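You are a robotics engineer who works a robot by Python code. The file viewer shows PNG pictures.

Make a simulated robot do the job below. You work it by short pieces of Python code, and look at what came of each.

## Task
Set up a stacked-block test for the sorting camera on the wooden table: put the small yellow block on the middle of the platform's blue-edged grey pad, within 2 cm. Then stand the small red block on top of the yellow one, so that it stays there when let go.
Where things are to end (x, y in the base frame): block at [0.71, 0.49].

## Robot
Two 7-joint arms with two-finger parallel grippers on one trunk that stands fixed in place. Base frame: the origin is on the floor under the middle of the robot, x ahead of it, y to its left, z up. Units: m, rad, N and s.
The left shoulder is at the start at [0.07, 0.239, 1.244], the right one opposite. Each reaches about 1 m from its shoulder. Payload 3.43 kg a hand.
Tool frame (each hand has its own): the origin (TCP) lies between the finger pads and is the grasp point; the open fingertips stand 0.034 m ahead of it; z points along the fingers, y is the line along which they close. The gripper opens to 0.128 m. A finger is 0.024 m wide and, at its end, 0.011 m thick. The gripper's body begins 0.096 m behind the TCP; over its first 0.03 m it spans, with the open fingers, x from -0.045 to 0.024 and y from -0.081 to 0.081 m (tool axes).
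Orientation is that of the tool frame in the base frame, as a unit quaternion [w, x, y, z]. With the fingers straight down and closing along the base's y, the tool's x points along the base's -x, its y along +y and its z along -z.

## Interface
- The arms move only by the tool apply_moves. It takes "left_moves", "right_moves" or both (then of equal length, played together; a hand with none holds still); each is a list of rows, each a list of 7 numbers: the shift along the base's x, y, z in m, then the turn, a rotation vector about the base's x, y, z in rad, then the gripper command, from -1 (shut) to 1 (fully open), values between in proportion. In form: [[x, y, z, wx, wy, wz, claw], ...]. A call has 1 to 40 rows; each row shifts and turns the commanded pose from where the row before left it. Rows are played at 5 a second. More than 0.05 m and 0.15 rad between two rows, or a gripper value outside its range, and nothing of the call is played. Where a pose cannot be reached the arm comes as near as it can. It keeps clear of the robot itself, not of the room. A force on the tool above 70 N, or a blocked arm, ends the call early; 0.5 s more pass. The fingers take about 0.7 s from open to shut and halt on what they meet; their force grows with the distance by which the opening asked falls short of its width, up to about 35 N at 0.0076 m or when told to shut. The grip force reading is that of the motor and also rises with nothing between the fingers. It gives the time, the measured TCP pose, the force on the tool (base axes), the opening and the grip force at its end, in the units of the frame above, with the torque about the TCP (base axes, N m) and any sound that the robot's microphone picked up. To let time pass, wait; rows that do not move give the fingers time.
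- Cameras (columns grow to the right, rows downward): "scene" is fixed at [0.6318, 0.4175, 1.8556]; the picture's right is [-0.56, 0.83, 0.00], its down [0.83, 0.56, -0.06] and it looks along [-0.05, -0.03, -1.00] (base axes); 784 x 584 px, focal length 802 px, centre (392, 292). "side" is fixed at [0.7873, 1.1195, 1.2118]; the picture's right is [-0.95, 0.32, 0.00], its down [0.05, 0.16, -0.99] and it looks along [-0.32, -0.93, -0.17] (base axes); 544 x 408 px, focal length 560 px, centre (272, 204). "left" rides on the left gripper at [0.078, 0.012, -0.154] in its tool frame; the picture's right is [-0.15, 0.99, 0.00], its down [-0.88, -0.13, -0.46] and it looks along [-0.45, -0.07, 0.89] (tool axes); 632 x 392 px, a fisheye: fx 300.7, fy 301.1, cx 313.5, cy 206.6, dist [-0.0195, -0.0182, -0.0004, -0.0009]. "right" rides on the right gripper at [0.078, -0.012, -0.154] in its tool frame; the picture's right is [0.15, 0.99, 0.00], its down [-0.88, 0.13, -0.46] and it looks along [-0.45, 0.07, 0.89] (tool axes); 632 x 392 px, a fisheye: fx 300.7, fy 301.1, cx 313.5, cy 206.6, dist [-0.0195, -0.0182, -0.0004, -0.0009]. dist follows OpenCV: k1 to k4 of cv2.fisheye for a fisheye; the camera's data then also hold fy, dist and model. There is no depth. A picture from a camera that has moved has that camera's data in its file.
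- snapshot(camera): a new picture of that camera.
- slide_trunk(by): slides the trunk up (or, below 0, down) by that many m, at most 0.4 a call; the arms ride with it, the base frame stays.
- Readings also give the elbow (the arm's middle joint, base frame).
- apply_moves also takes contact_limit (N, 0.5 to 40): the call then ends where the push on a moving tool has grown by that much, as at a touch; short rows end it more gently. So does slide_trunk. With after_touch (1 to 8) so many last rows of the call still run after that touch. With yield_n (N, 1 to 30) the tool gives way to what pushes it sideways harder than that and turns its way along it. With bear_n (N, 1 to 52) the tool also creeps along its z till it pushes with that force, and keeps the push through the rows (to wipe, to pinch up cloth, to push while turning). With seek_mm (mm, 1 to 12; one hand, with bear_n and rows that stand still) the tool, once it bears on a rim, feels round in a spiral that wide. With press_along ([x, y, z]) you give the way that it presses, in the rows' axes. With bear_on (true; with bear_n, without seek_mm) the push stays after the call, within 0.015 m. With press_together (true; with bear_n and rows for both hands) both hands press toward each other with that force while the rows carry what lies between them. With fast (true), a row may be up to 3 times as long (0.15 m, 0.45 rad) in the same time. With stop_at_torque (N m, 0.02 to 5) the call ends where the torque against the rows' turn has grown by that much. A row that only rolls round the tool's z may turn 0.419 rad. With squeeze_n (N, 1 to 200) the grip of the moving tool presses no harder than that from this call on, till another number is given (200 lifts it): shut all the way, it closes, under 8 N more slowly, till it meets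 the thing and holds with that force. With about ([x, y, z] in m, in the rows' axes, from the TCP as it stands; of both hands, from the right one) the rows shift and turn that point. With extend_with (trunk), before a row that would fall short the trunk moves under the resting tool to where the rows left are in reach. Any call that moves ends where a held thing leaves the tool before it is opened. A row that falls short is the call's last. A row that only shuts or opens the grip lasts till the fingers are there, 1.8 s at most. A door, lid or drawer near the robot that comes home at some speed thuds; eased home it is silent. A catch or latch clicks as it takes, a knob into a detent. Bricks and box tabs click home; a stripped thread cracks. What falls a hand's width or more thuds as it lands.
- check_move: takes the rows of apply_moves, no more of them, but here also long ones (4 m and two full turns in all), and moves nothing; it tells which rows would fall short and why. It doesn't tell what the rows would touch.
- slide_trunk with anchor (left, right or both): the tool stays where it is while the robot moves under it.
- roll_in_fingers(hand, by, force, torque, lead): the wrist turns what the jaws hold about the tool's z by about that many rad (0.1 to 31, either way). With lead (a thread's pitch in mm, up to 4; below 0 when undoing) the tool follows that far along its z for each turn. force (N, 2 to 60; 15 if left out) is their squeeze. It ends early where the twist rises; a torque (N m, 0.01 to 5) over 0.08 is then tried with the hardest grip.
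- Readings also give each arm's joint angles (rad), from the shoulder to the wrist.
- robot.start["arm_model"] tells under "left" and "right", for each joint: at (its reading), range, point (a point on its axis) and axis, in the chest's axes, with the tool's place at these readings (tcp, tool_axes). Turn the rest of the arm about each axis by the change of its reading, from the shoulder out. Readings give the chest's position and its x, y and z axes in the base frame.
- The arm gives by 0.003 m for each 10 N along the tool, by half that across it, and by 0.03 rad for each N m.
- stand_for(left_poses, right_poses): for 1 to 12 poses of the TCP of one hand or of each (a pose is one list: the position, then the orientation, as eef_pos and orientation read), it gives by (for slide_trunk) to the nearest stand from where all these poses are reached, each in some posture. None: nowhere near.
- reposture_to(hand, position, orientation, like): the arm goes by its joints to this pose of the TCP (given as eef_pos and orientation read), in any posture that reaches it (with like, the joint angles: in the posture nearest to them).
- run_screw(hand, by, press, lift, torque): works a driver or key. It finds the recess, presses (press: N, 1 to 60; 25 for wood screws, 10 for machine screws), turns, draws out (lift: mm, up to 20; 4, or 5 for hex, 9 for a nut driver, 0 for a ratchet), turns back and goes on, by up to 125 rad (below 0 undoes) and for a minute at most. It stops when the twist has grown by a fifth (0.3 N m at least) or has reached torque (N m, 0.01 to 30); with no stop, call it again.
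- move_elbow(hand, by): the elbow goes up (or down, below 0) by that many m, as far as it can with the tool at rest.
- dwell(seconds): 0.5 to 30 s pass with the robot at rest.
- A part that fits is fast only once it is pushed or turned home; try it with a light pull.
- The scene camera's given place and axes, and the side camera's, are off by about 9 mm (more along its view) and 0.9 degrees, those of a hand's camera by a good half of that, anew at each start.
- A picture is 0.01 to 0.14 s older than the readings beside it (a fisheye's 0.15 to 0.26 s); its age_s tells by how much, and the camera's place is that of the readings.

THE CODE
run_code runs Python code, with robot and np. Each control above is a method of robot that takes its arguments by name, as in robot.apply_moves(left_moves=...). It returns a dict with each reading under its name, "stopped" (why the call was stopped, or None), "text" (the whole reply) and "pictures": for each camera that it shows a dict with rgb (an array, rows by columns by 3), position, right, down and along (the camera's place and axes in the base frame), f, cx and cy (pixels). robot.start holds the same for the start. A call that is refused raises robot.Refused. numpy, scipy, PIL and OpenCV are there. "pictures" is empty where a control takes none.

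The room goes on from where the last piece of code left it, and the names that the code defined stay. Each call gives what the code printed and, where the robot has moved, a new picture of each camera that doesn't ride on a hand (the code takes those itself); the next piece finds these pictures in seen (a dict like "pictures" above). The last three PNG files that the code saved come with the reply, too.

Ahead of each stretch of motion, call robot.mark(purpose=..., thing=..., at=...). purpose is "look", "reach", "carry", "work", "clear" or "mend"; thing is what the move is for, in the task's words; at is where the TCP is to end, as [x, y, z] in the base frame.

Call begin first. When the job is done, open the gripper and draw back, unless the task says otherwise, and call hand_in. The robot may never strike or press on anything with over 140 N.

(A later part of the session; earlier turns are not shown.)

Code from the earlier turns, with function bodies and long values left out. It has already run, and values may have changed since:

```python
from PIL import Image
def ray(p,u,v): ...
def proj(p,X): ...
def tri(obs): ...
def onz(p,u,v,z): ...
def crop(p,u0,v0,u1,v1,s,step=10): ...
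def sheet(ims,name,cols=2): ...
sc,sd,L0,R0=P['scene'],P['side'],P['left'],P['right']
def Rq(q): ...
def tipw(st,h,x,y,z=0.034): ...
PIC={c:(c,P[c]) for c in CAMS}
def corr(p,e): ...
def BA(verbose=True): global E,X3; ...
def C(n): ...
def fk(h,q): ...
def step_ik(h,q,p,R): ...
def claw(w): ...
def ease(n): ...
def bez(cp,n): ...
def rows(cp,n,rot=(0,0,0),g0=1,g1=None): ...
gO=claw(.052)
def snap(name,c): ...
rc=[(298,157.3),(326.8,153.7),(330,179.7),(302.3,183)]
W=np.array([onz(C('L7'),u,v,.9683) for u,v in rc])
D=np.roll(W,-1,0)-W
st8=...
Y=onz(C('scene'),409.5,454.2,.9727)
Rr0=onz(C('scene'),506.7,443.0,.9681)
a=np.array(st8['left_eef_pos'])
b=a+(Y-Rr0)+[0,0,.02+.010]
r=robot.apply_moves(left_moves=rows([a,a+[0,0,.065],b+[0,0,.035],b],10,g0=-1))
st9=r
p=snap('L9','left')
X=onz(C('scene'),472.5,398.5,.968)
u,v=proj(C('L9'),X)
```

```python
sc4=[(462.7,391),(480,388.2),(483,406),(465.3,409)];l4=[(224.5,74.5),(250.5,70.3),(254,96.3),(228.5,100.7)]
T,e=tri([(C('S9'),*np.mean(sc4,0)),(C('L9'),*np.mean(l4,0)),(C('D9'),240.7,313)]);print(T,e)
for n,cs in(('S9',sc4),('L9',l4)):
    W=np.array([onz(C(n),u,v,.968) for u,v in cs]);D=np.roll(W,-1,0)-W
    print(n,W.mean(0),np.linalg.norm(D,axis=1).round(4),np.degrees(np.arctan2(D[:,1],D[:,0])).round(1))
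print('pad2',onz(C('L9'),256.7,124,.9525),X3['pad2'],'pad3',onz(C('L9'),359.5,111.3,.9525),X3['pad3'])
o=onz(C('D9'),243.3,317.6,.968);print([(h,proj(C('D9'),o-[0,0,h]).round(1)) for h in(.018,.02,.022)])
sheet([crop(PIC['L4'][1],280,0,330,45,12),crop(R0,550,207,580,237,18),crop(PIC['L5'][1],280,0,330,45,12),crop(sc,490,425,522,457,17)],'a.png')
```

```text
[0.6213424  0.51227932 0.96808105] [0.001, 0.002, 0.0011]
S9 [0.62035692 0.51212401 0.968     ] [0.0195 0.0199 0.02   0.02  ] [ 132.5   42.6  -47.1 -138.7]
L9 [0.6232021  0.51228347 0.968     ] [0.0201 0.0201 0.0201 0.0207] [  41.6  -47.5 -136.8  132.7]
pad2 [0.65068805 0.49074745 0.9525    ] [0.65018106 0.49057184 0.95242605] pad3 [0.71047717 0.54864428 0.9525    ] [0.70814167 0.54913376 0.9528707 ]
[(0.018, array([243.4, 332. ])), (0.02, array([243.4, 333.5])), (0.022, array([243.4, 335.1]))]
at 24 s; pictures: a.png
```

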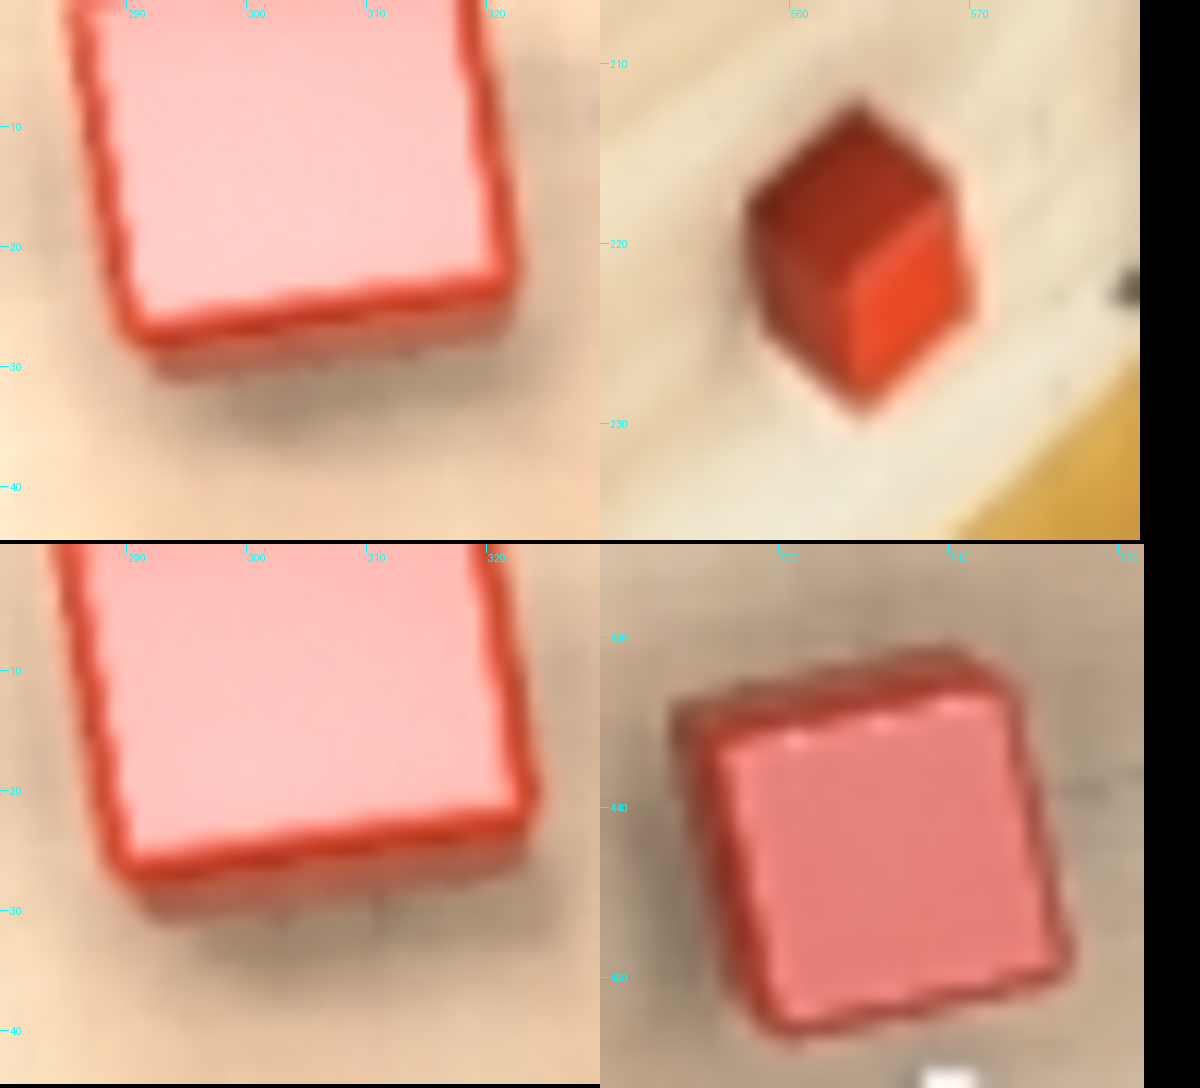

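```python
a=np.array(st9['left_eef_pos']);h=np.array([.6215,.5122,1.012])
robot.mark(purpose='mend',thing='small red block',at=[.6215,.5122,.985])
Lr=rows([a,h+[0,0,.03],h],7,(0,0,-.048),g0=gO)
r=robot.apply_moves(left_moves=Lr);print(r['text']);st10=r
p=snap('L10','left');snap('D10','side')
sheet([crop(p,255,115,375,235,7),crop(PIC['D10'][1],200,270,280,350,9)],'a.png')
```

```text
time: 25.6
left_eef_pos: [0.6219, 0.5129, 1.012]
left_orientation: [0.002, 0.405, 0.914, -0.001]
left_force: [-0.7, 0.2, -1.4]
left_torque: [0.02, -0.02, 0.02]
left_opening: 0.0525
left_grasp_force: 0.1
left_joint angles: [1.44, -0.162, 1.356, 1.489, 1.723, 1.752, 1.009]
left_elbow: [0.4931, 0.2003, 1.1972]
right_eef_pos: [0.5647, -0.0548, 1.1696]
right_orientation: [-0.001, 0.0, 1.0, -0.001]
right_force: [0.3, -0.6, 0.5]
right_torque: [-0.02, 0.0, -0.02]
right_opening: 0.1283
right_grasp_force: 0.0
right_joint angles: [1.791, 0.393, -1.426, 1.742, -1.33, 1.758, -1.754]
right_elbow: [0.4679, -0.3703, 1.3429]
left joints allow a turn about the tool's z of: [4.014, -1.92]
trunk travel left (down, up): [-0.725, 0.215]
chest position: [0.0054, 0.0001, 1.2449]
chest axes: [[1.0, 0.0, -0.0048], [0.0, 1.0, -0.0003], [0.0048, 0.0003, 1.0]]
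at 26 s; pictures: scene, side, a.png
```

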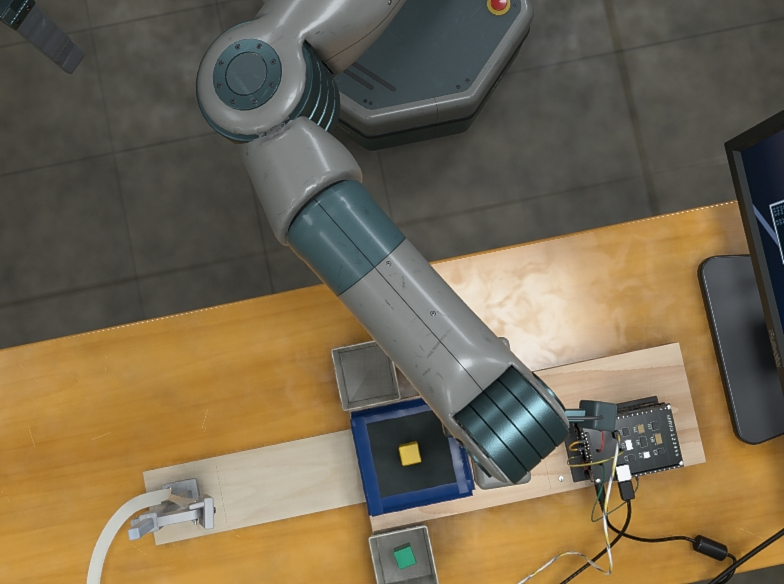

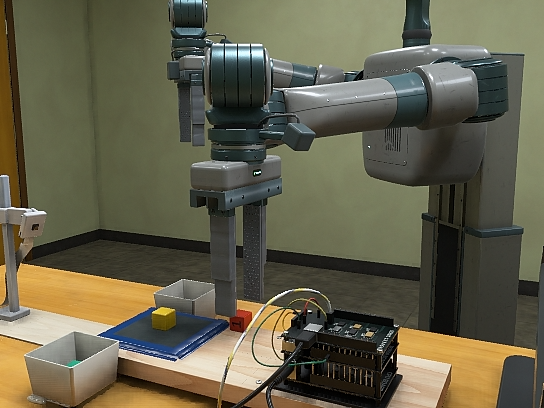

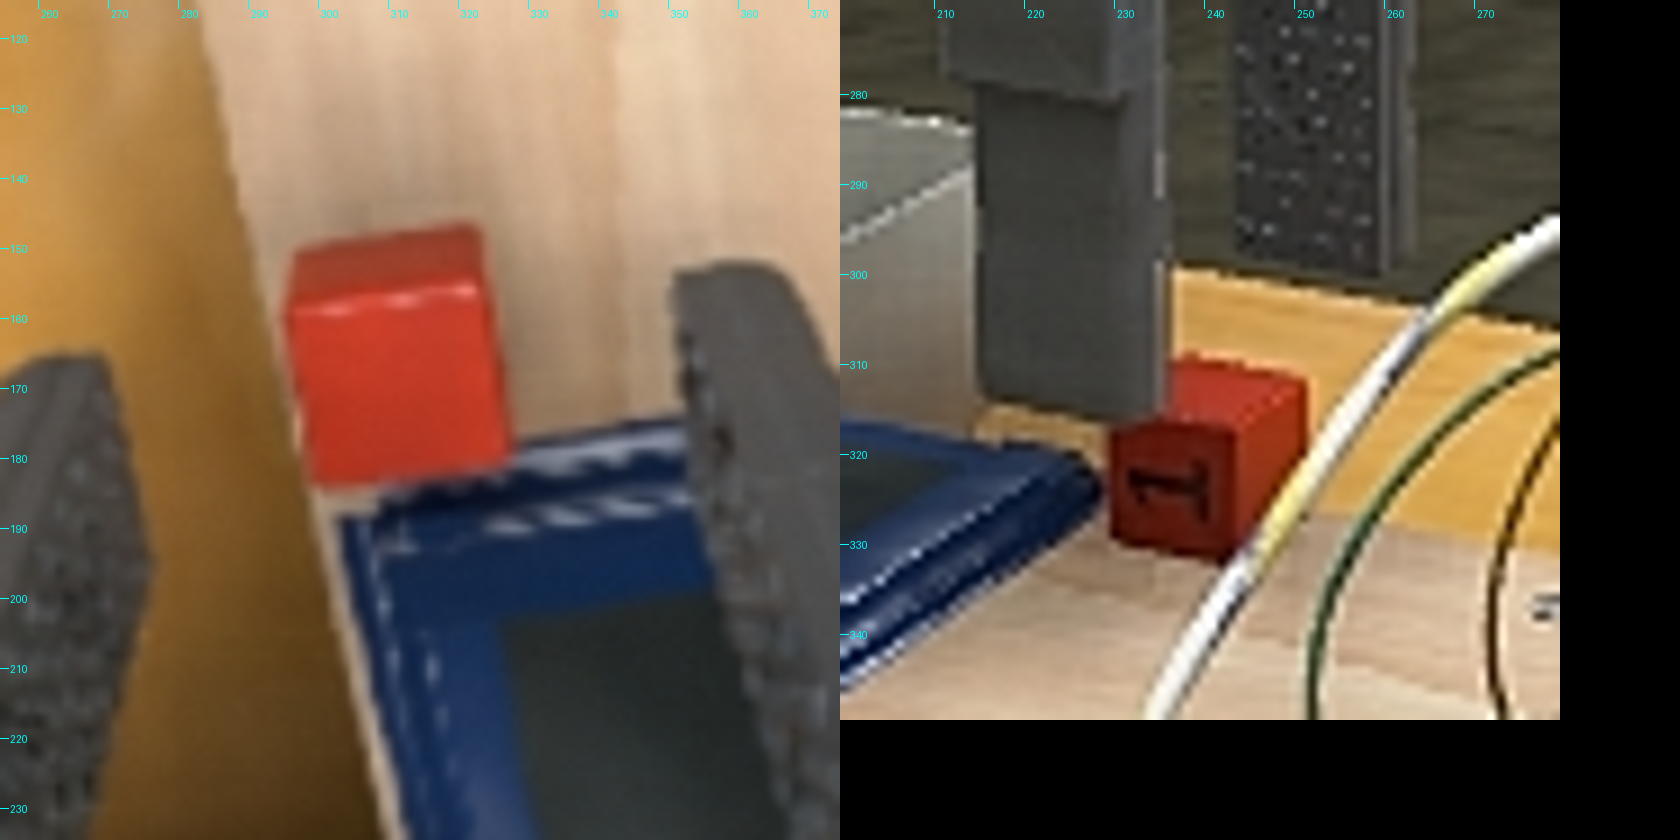

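```python
rc=[(295,158.5),(324.3,154.5),(327.7,180.7),(299.3,184.3)]
W=np.array([onz(C('L10'),u,v,.968) for u,v in rc]);print(W.mean(0))
a=np.array(st10['left_eef_pos']);g=np.r_[W.mean(0)[:2],.9852];print(g-a)
robot.mark(purpose='mend',thing='small red block',at=list(map(float,g)))
r=robot.apply_moves(left_moves=rows([a,g],5,g0=gO,g1=claw(.042)),contact_limit=5);print(r['left_eef_pos'],r['left_force'],r['stopped'])
if not r['stopped']:
    r=robot.apply_moves(left_moves=[[0,0,0,0,0,0,-1]],squeeze_n=25);print(r['text']);st11=r
p=snap('L11','left');snap('D11','side')
sheet([crop(p,255,115,375,235,6),crop(PIC['D11'][1],200,270,280,350,9)],'a.png')
```

```text
[0.62112253 0.51139043 0.968     ]
[-0.00077747 -0.00150957 -0.0268    ]
[0.6213, 0.5111, 0.9861] [0.2, -0.3, 0.1] None
time: 29.1
left_eef_pos: [0.6216, 0.5112, 0.9858]
left_orientation: [0.0, 0.405, 0.914, -0.001]
left_force: [-0.4, 0.4, 0.4]
left_mean force: [-0.01, 0.05, 0.26]
left_torque: [0.02, -0.01, -0.01]
left_opening: 0.0201
left_grasp_force: 20.9
left_joint angles: [1.407, -0.168, 1.379, 1.487, 1.752, 1.721, 1.018]
left_elbow: [0.4903, 0.1987, 1.1818]
right_eef_pos: [0.5647, -0.0549, 1.1697]
right_orientation: [-0.001, 0.0, 1.0, -0.001]
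right_force: [0.1, 1.0, -0.7]
right_mean force: [-0.06, 0.1, 0.06]
right_torque: [-0.04, 0.01, 0.0]
right_opening: 0.1283
right_grasp_force: 0.1
right_joint angles: [1.791, 0.393, -1.426, 1.742, -1.33, 1.758, -1.754]
right_elbow: [0.4679, -0.3703, 1.3429]
left joints allow a turn about the tool's z of: [4.014, -1.92]
trunk travel left (down, up): [-0.725, 0.215]
chest position: [0.0054, 0.0001, 1.2449]
chest axes: [[1.0, 0.0, -0.0047], [0.0, 1.0, -0.0003], [0.0047, 0.0003, 1.0]]
at 29 s; pictures: scene, side, a.png
```

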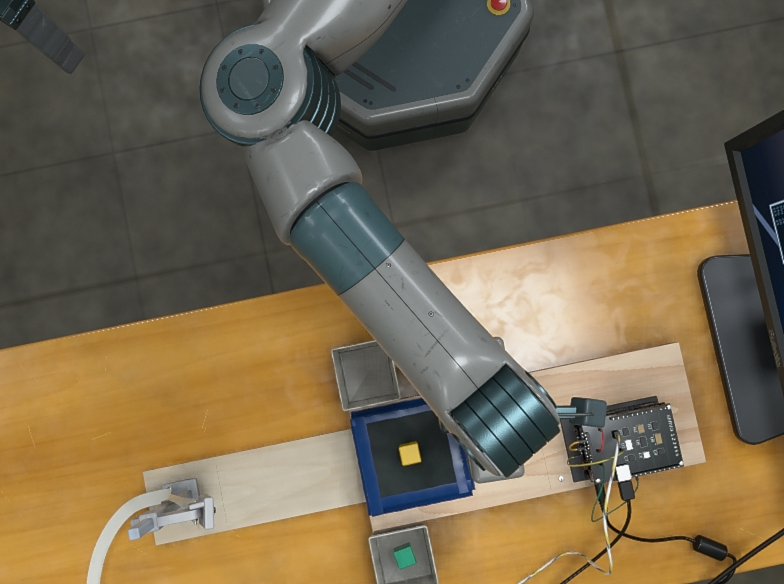

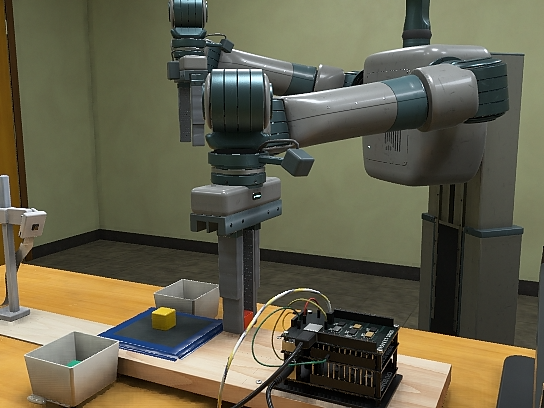

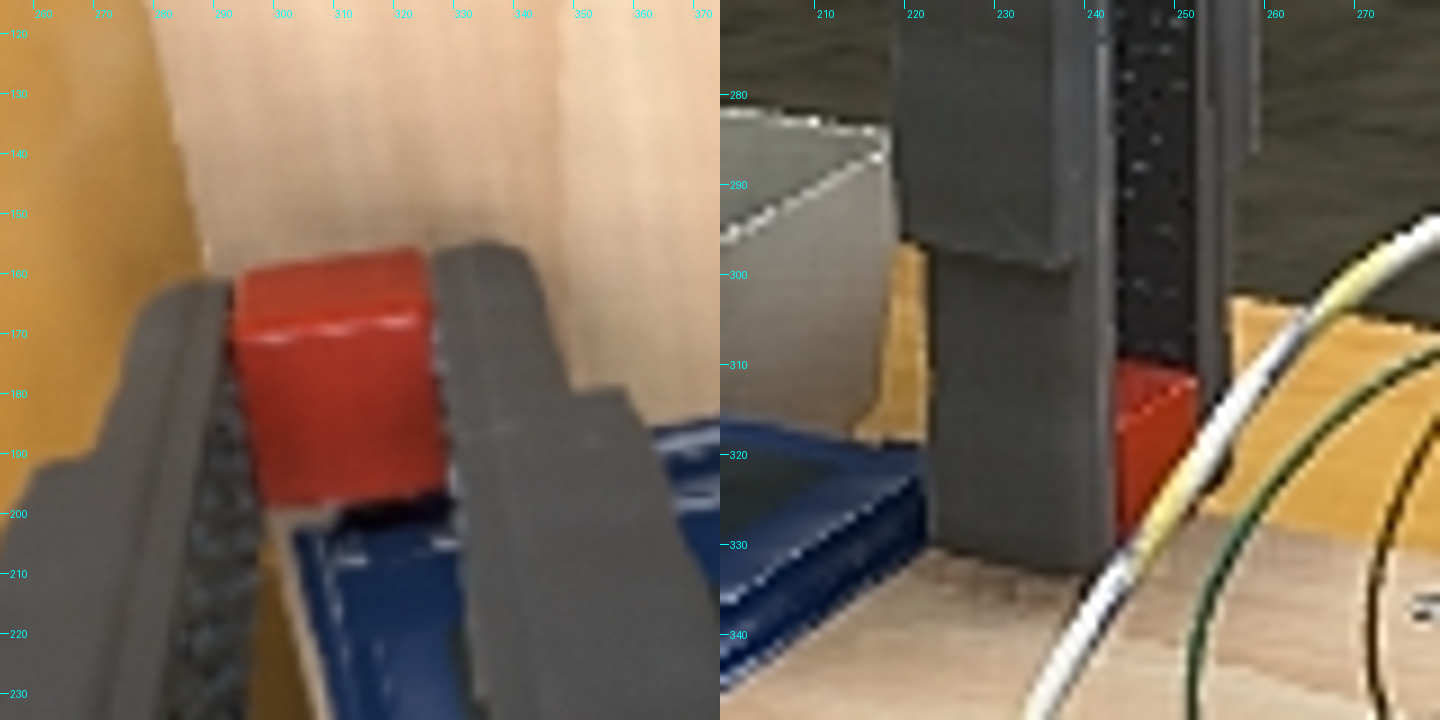

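```python
a=np.array(st11['left_eef_pos']);b=np.array([.7111,.4858,1.021])
robot.mark(purpose='carry',thing='small red block',at=[.7111,.4858,1.0105])
cp=[a,a+[0,0,.055],b+[-.01,0,.02],b];print(bez(cp,11).round(3))
r=robot.apply_moves(left_moves=rows(cp,11,(0,0,.048),g0=-1));print(r['text']);st12=r
p=snap('L12','left');snap('D12','side')
sheet([crop(p,270,130,350,210,10),crop(PIC['D12'][1],135,272,195,337,12)],'a.png')
```

```text
[[0.622 0.511 0.986]
 [0.622 0.511 0.988]
 [0.622 0.511 0.995]
 [0.626 0.51  1.006]
 [0.635 0.507 1.018]
 [0.648 0.503 1.027]
 [0.664 0.498 1.032]
 [0.68  0.493 1.033]
 [0.694 0.49  1.031]
 [0.704 0.487 1.028]
 [0.71  0.486 1.023]
 [0.711 0.486 1.021]]
time: 31.9
left_eef_pos: [0.7088, 0.4866, 1.0195]
left_orientation: [0.001, 0.384, 0.923, 0.0]
left_force: [0.3, -0.3, -0.8]
left_torque: [0.02, 0.02, 0.02]
left_opening: 0.0201
left_grasp_force: 21.3
left_joint angles: [1.491, -0.12, 1.367, 1.152, 1.731, 1.712, 1.342]
left_elbow: [0.5009, 0.2202, 1.2175]
right_eef_pos: [0.5648, -0.0549, 1.1697]
right_orientation: [-0.001, 0.0, 1.0, -0.001]
right_force: [-0.3, -0.4, 0.5]
right_torque: [-0.01, 0.02, -0.02]
right_opening: 0.1283
right_grasp_force: 0.1
right_joint angles: [1.792, 0.393, -1.426, 1.742, -1.33, 1.758, -1.754]
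right_elbow: [0.4679, -0.3703, 1.3429]
left joints allow a turn about the tool's z of: [4.363, -1.571]
trunk travel left (down, up): [-0.725, 0.215]
chest position: [0.0057, 0.0001, 1.2449]
chest axes: [[1.0, 0.0, -0.005], [0.0, 1.0, -0.0004], [0.005, 0.0004, 1.0]]
at 32 s; pictures: scene, side, a.png
```

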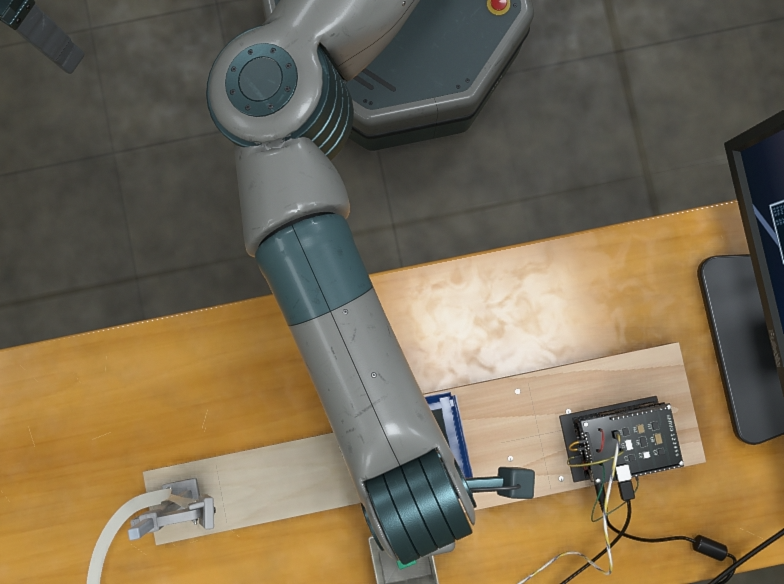

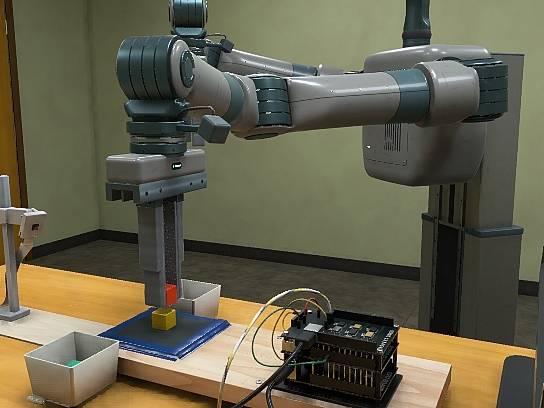

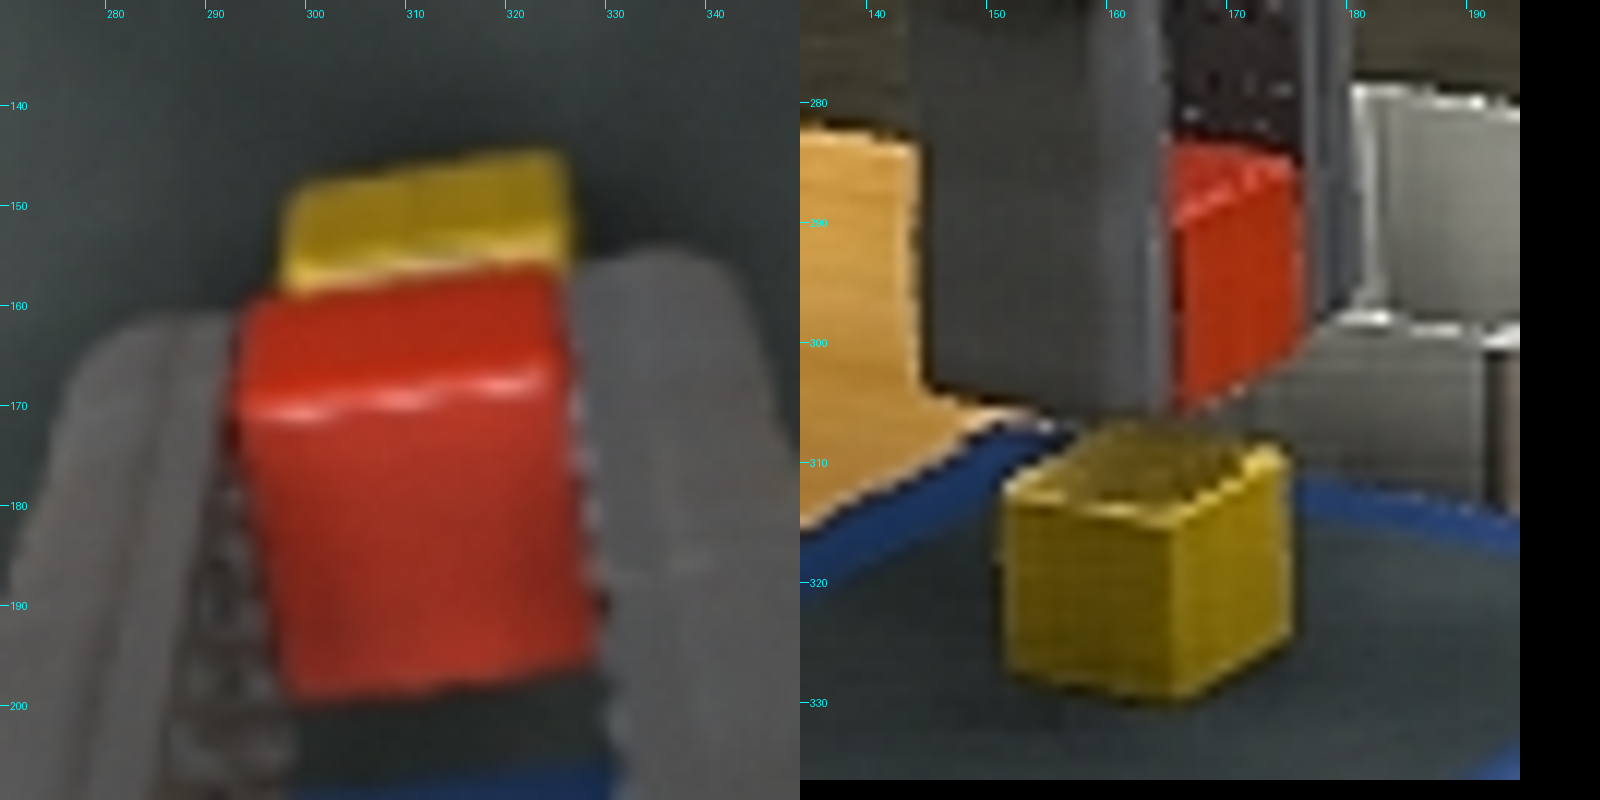

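```python
c=C('L12');zt=.9727+.0105+.02
ye=(onz(c,297.3,156.3,.9727)+onz(c,326.7,152.7,.9727))/2
re=(onz(c,292.8,170.8,zt)+onz(c,326.5,166.5,zt))/2
off=(ye-re)[:2];print(ye,re,off)
off=np.clip(off,-.003,.003)
robot.mark(purpose='carry',thing='small red block',at=[.711,.486,1.010])
r=robot.apply_moves(left_moves=[[off[0]/2,off[1]/2,-.0025,0,0,0,-1]]*2+[[0,0,-.001,0,0,0,-1]]*10,contact_limit=2.5);print(r['text']);st13=r
p=snap('L13','left');snap('D13','side')
sheet([crop(p,270,130,350,210,10),crop(PIC['D13'][1],135,272,195,337,12)],'a.png')
```

```text
[0.70390733 0.49206496 0.9727    ] [0.70233202 0.49200604 1.0032    ] [1.57531028e-03 5.89178307e-05]
time: 34.3
left_eef_pos: [0.7123, 0.4859, 1.0094]
left_orientation: [0.0, 0.384, 0.923, -0.001]
left_force: [-1.1, -0.7, 1.7]
left_torque: [-0.01, 0.05, -0.01]
left_opening: 0.0201
left_grasp_force: 20.4
left_joint angles: [1.48, -0.117, 1.374, 1.138, 1.738, 1.698, 1.354]
left_elbow: [0.4946, 0.2212, 1.2146]
right_eef_pos: [0.5648, -0.0549, 1.1695]
right_orientation: [-0.001, 0.0, 1.0, -0.001]
right_force: [-0.3, -0.3, -0.1]
right_torque: [0.02, -0.02, -0.03]
right_opening: 0.1283
right_grasp_force: 0.1
right_joint angles: [1.791, 0.393, -1.426, 1.742, -1.33, 1.758, -1.754]
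right_elbow: [0.4682, -0.3729, 1.3401]
left joints allow a turn about the tool's z of: [4.538, -1.571]
trunk travel left (down, up): [-0.725, 0.215]
chest position: [0.0055, 0.0001, 1.2449]
chest axes: [[1.0, 0.0, -0.0048], [0.0, 1.0, -0.0003], [0.0048, 0.0003, 1.0]]
stopped in row 10 (left hand): the force on the tool changed by as much as was asked; the commanded pose now lies on the row's line, as far along as the tool got
at 34 s; pictures: scene, side, a.png
```

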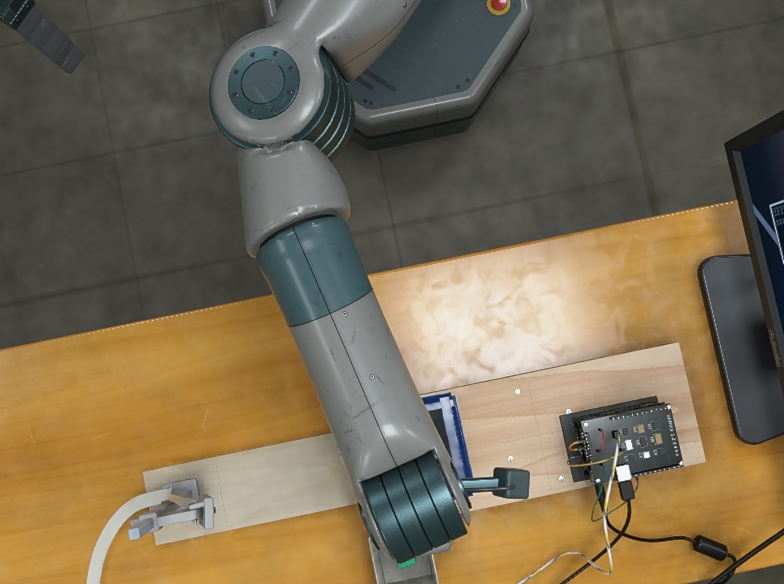

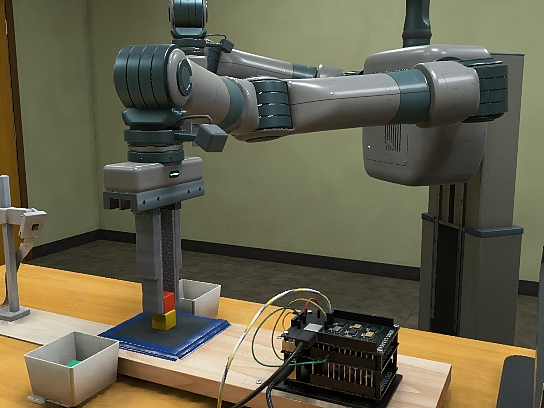

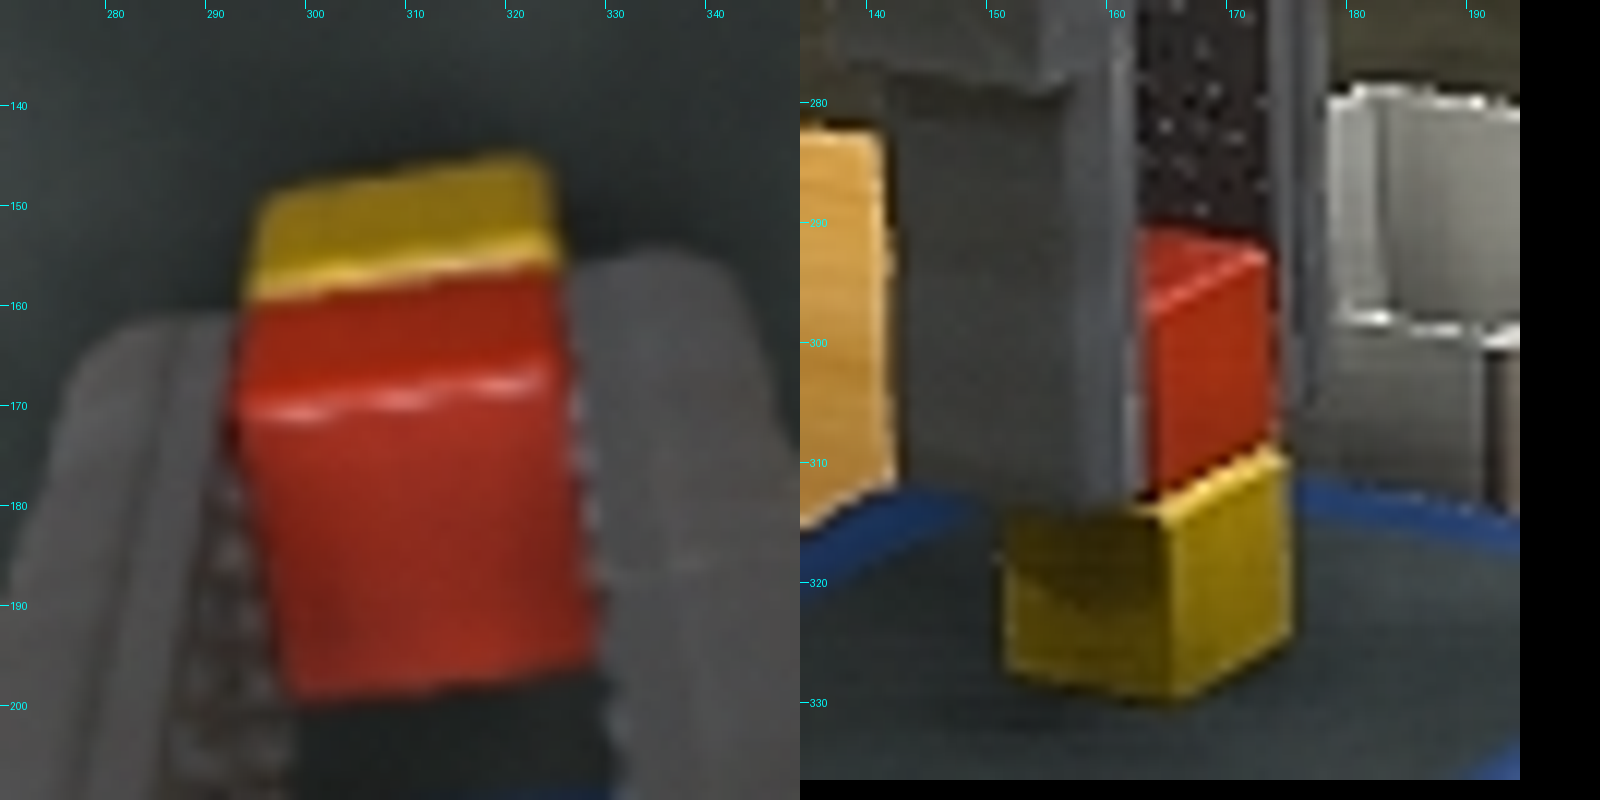

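```python
a=np.array(st13['left_eef_pos']);e=np.array([.59,.47,1.14])
Lr=rows([a,a+[0,0,.11],e],10,g0=claw(.07),g1=1)
t=robot.check_move(left_moves=Lr)['text'];print(t)
if 'every row' in t:
    robot.mark(purpose='clear',thing='small red block',at=list(map(float,e)))
    r=robot.apply_moves(left_moves=[[0,0,0,0,0,0,claw(.06)]]);print(r['left_opening'],r['stopped'])
    if r['left_opening']>.045:
        r=robot.apply_moves(left_moves=Lr);print(r['text'])
snap('S14','scene');snap('D14','side')
sheet([crop(PIC['S14'][1],345,385,480,520,6),crop(PIC['D14'][1],135,272,195,337,12)],'a.png')
```

```text
every row is in reach
0.0598 None
time: 37.6
left_eef_pos: [0.5896, 0.4701, 1.1411]
left_orientation: [0.003, 0.38, 0.925, -0.002]
left_force: [0.3, 0.0, 0.1]
left_torque: [-0.02, -0.01, 0.01]
left_opening: 0.1271
left_grasp_force: 0.0
left_joint angles: [1.721, -0.276, 1.414, 1.621, 1.422, 1.763, 0.991]
left_elbow: [0.4829, 0.1557, 1.3134]
right_eef_pos: [0.5648, -0.055, 1.1696]
right_orientation: [-0.001, 0.0, 1.0, -0.001]
right_force: [0.3, -0.2, -0.3]
right_torque: [0.01, -0.02, 0.0]
right_opening: 0.1283
right_grasp_force: 0.0
right_joint angles: [1.791, 0.391, -1.426, 1.742, -1.33, 1.758, -1.754]
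right_elbow: [0.4676, -0.3718, 1.3409]
left joints allow a turn about the tool's z of: [4.538, -1.92]
trunk travel left (down, up): [-0.725, 0.215]
chest position: [0.005, 0.0006, 1.2448]
chest axes: [[1.0, 0.0, -0.0048], [0.0, 1.0, -0.0002], [0.0048, 0.0002, 1.0]]
at 38 s; pictures: scene, side, a.png
```

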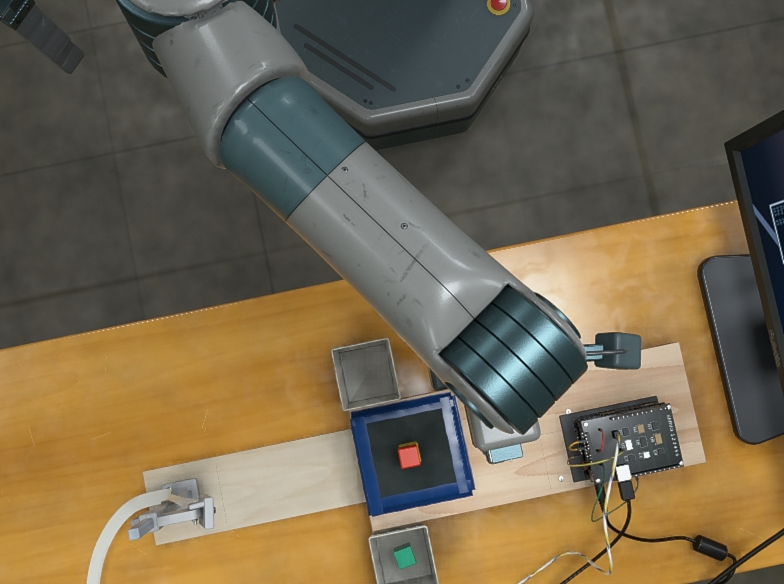

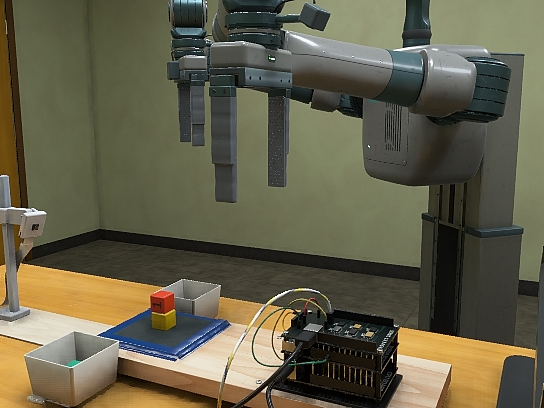

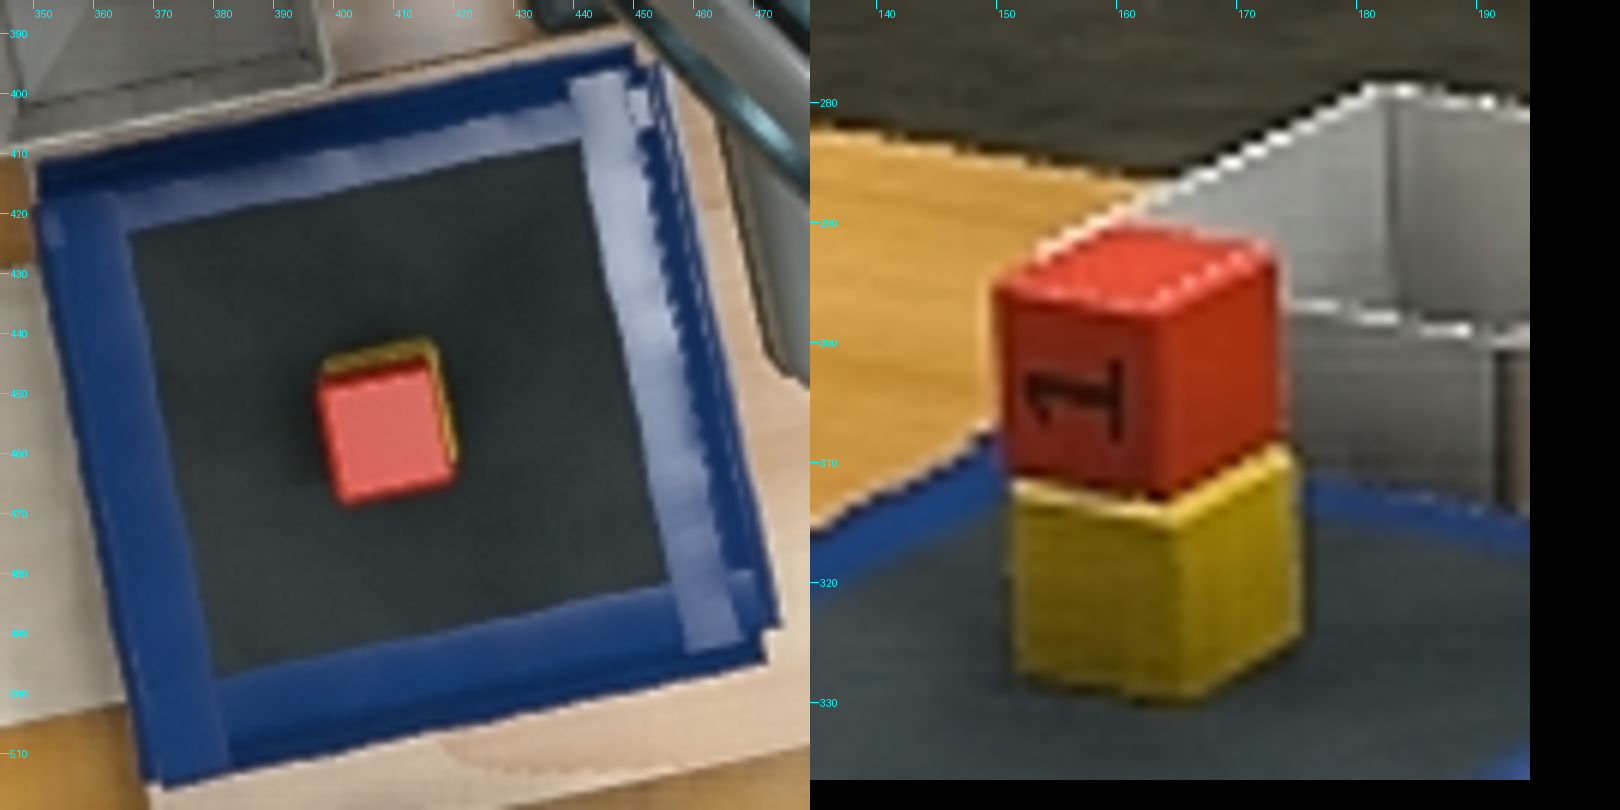

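Request:
hand_in()

```text
Handed in.
```

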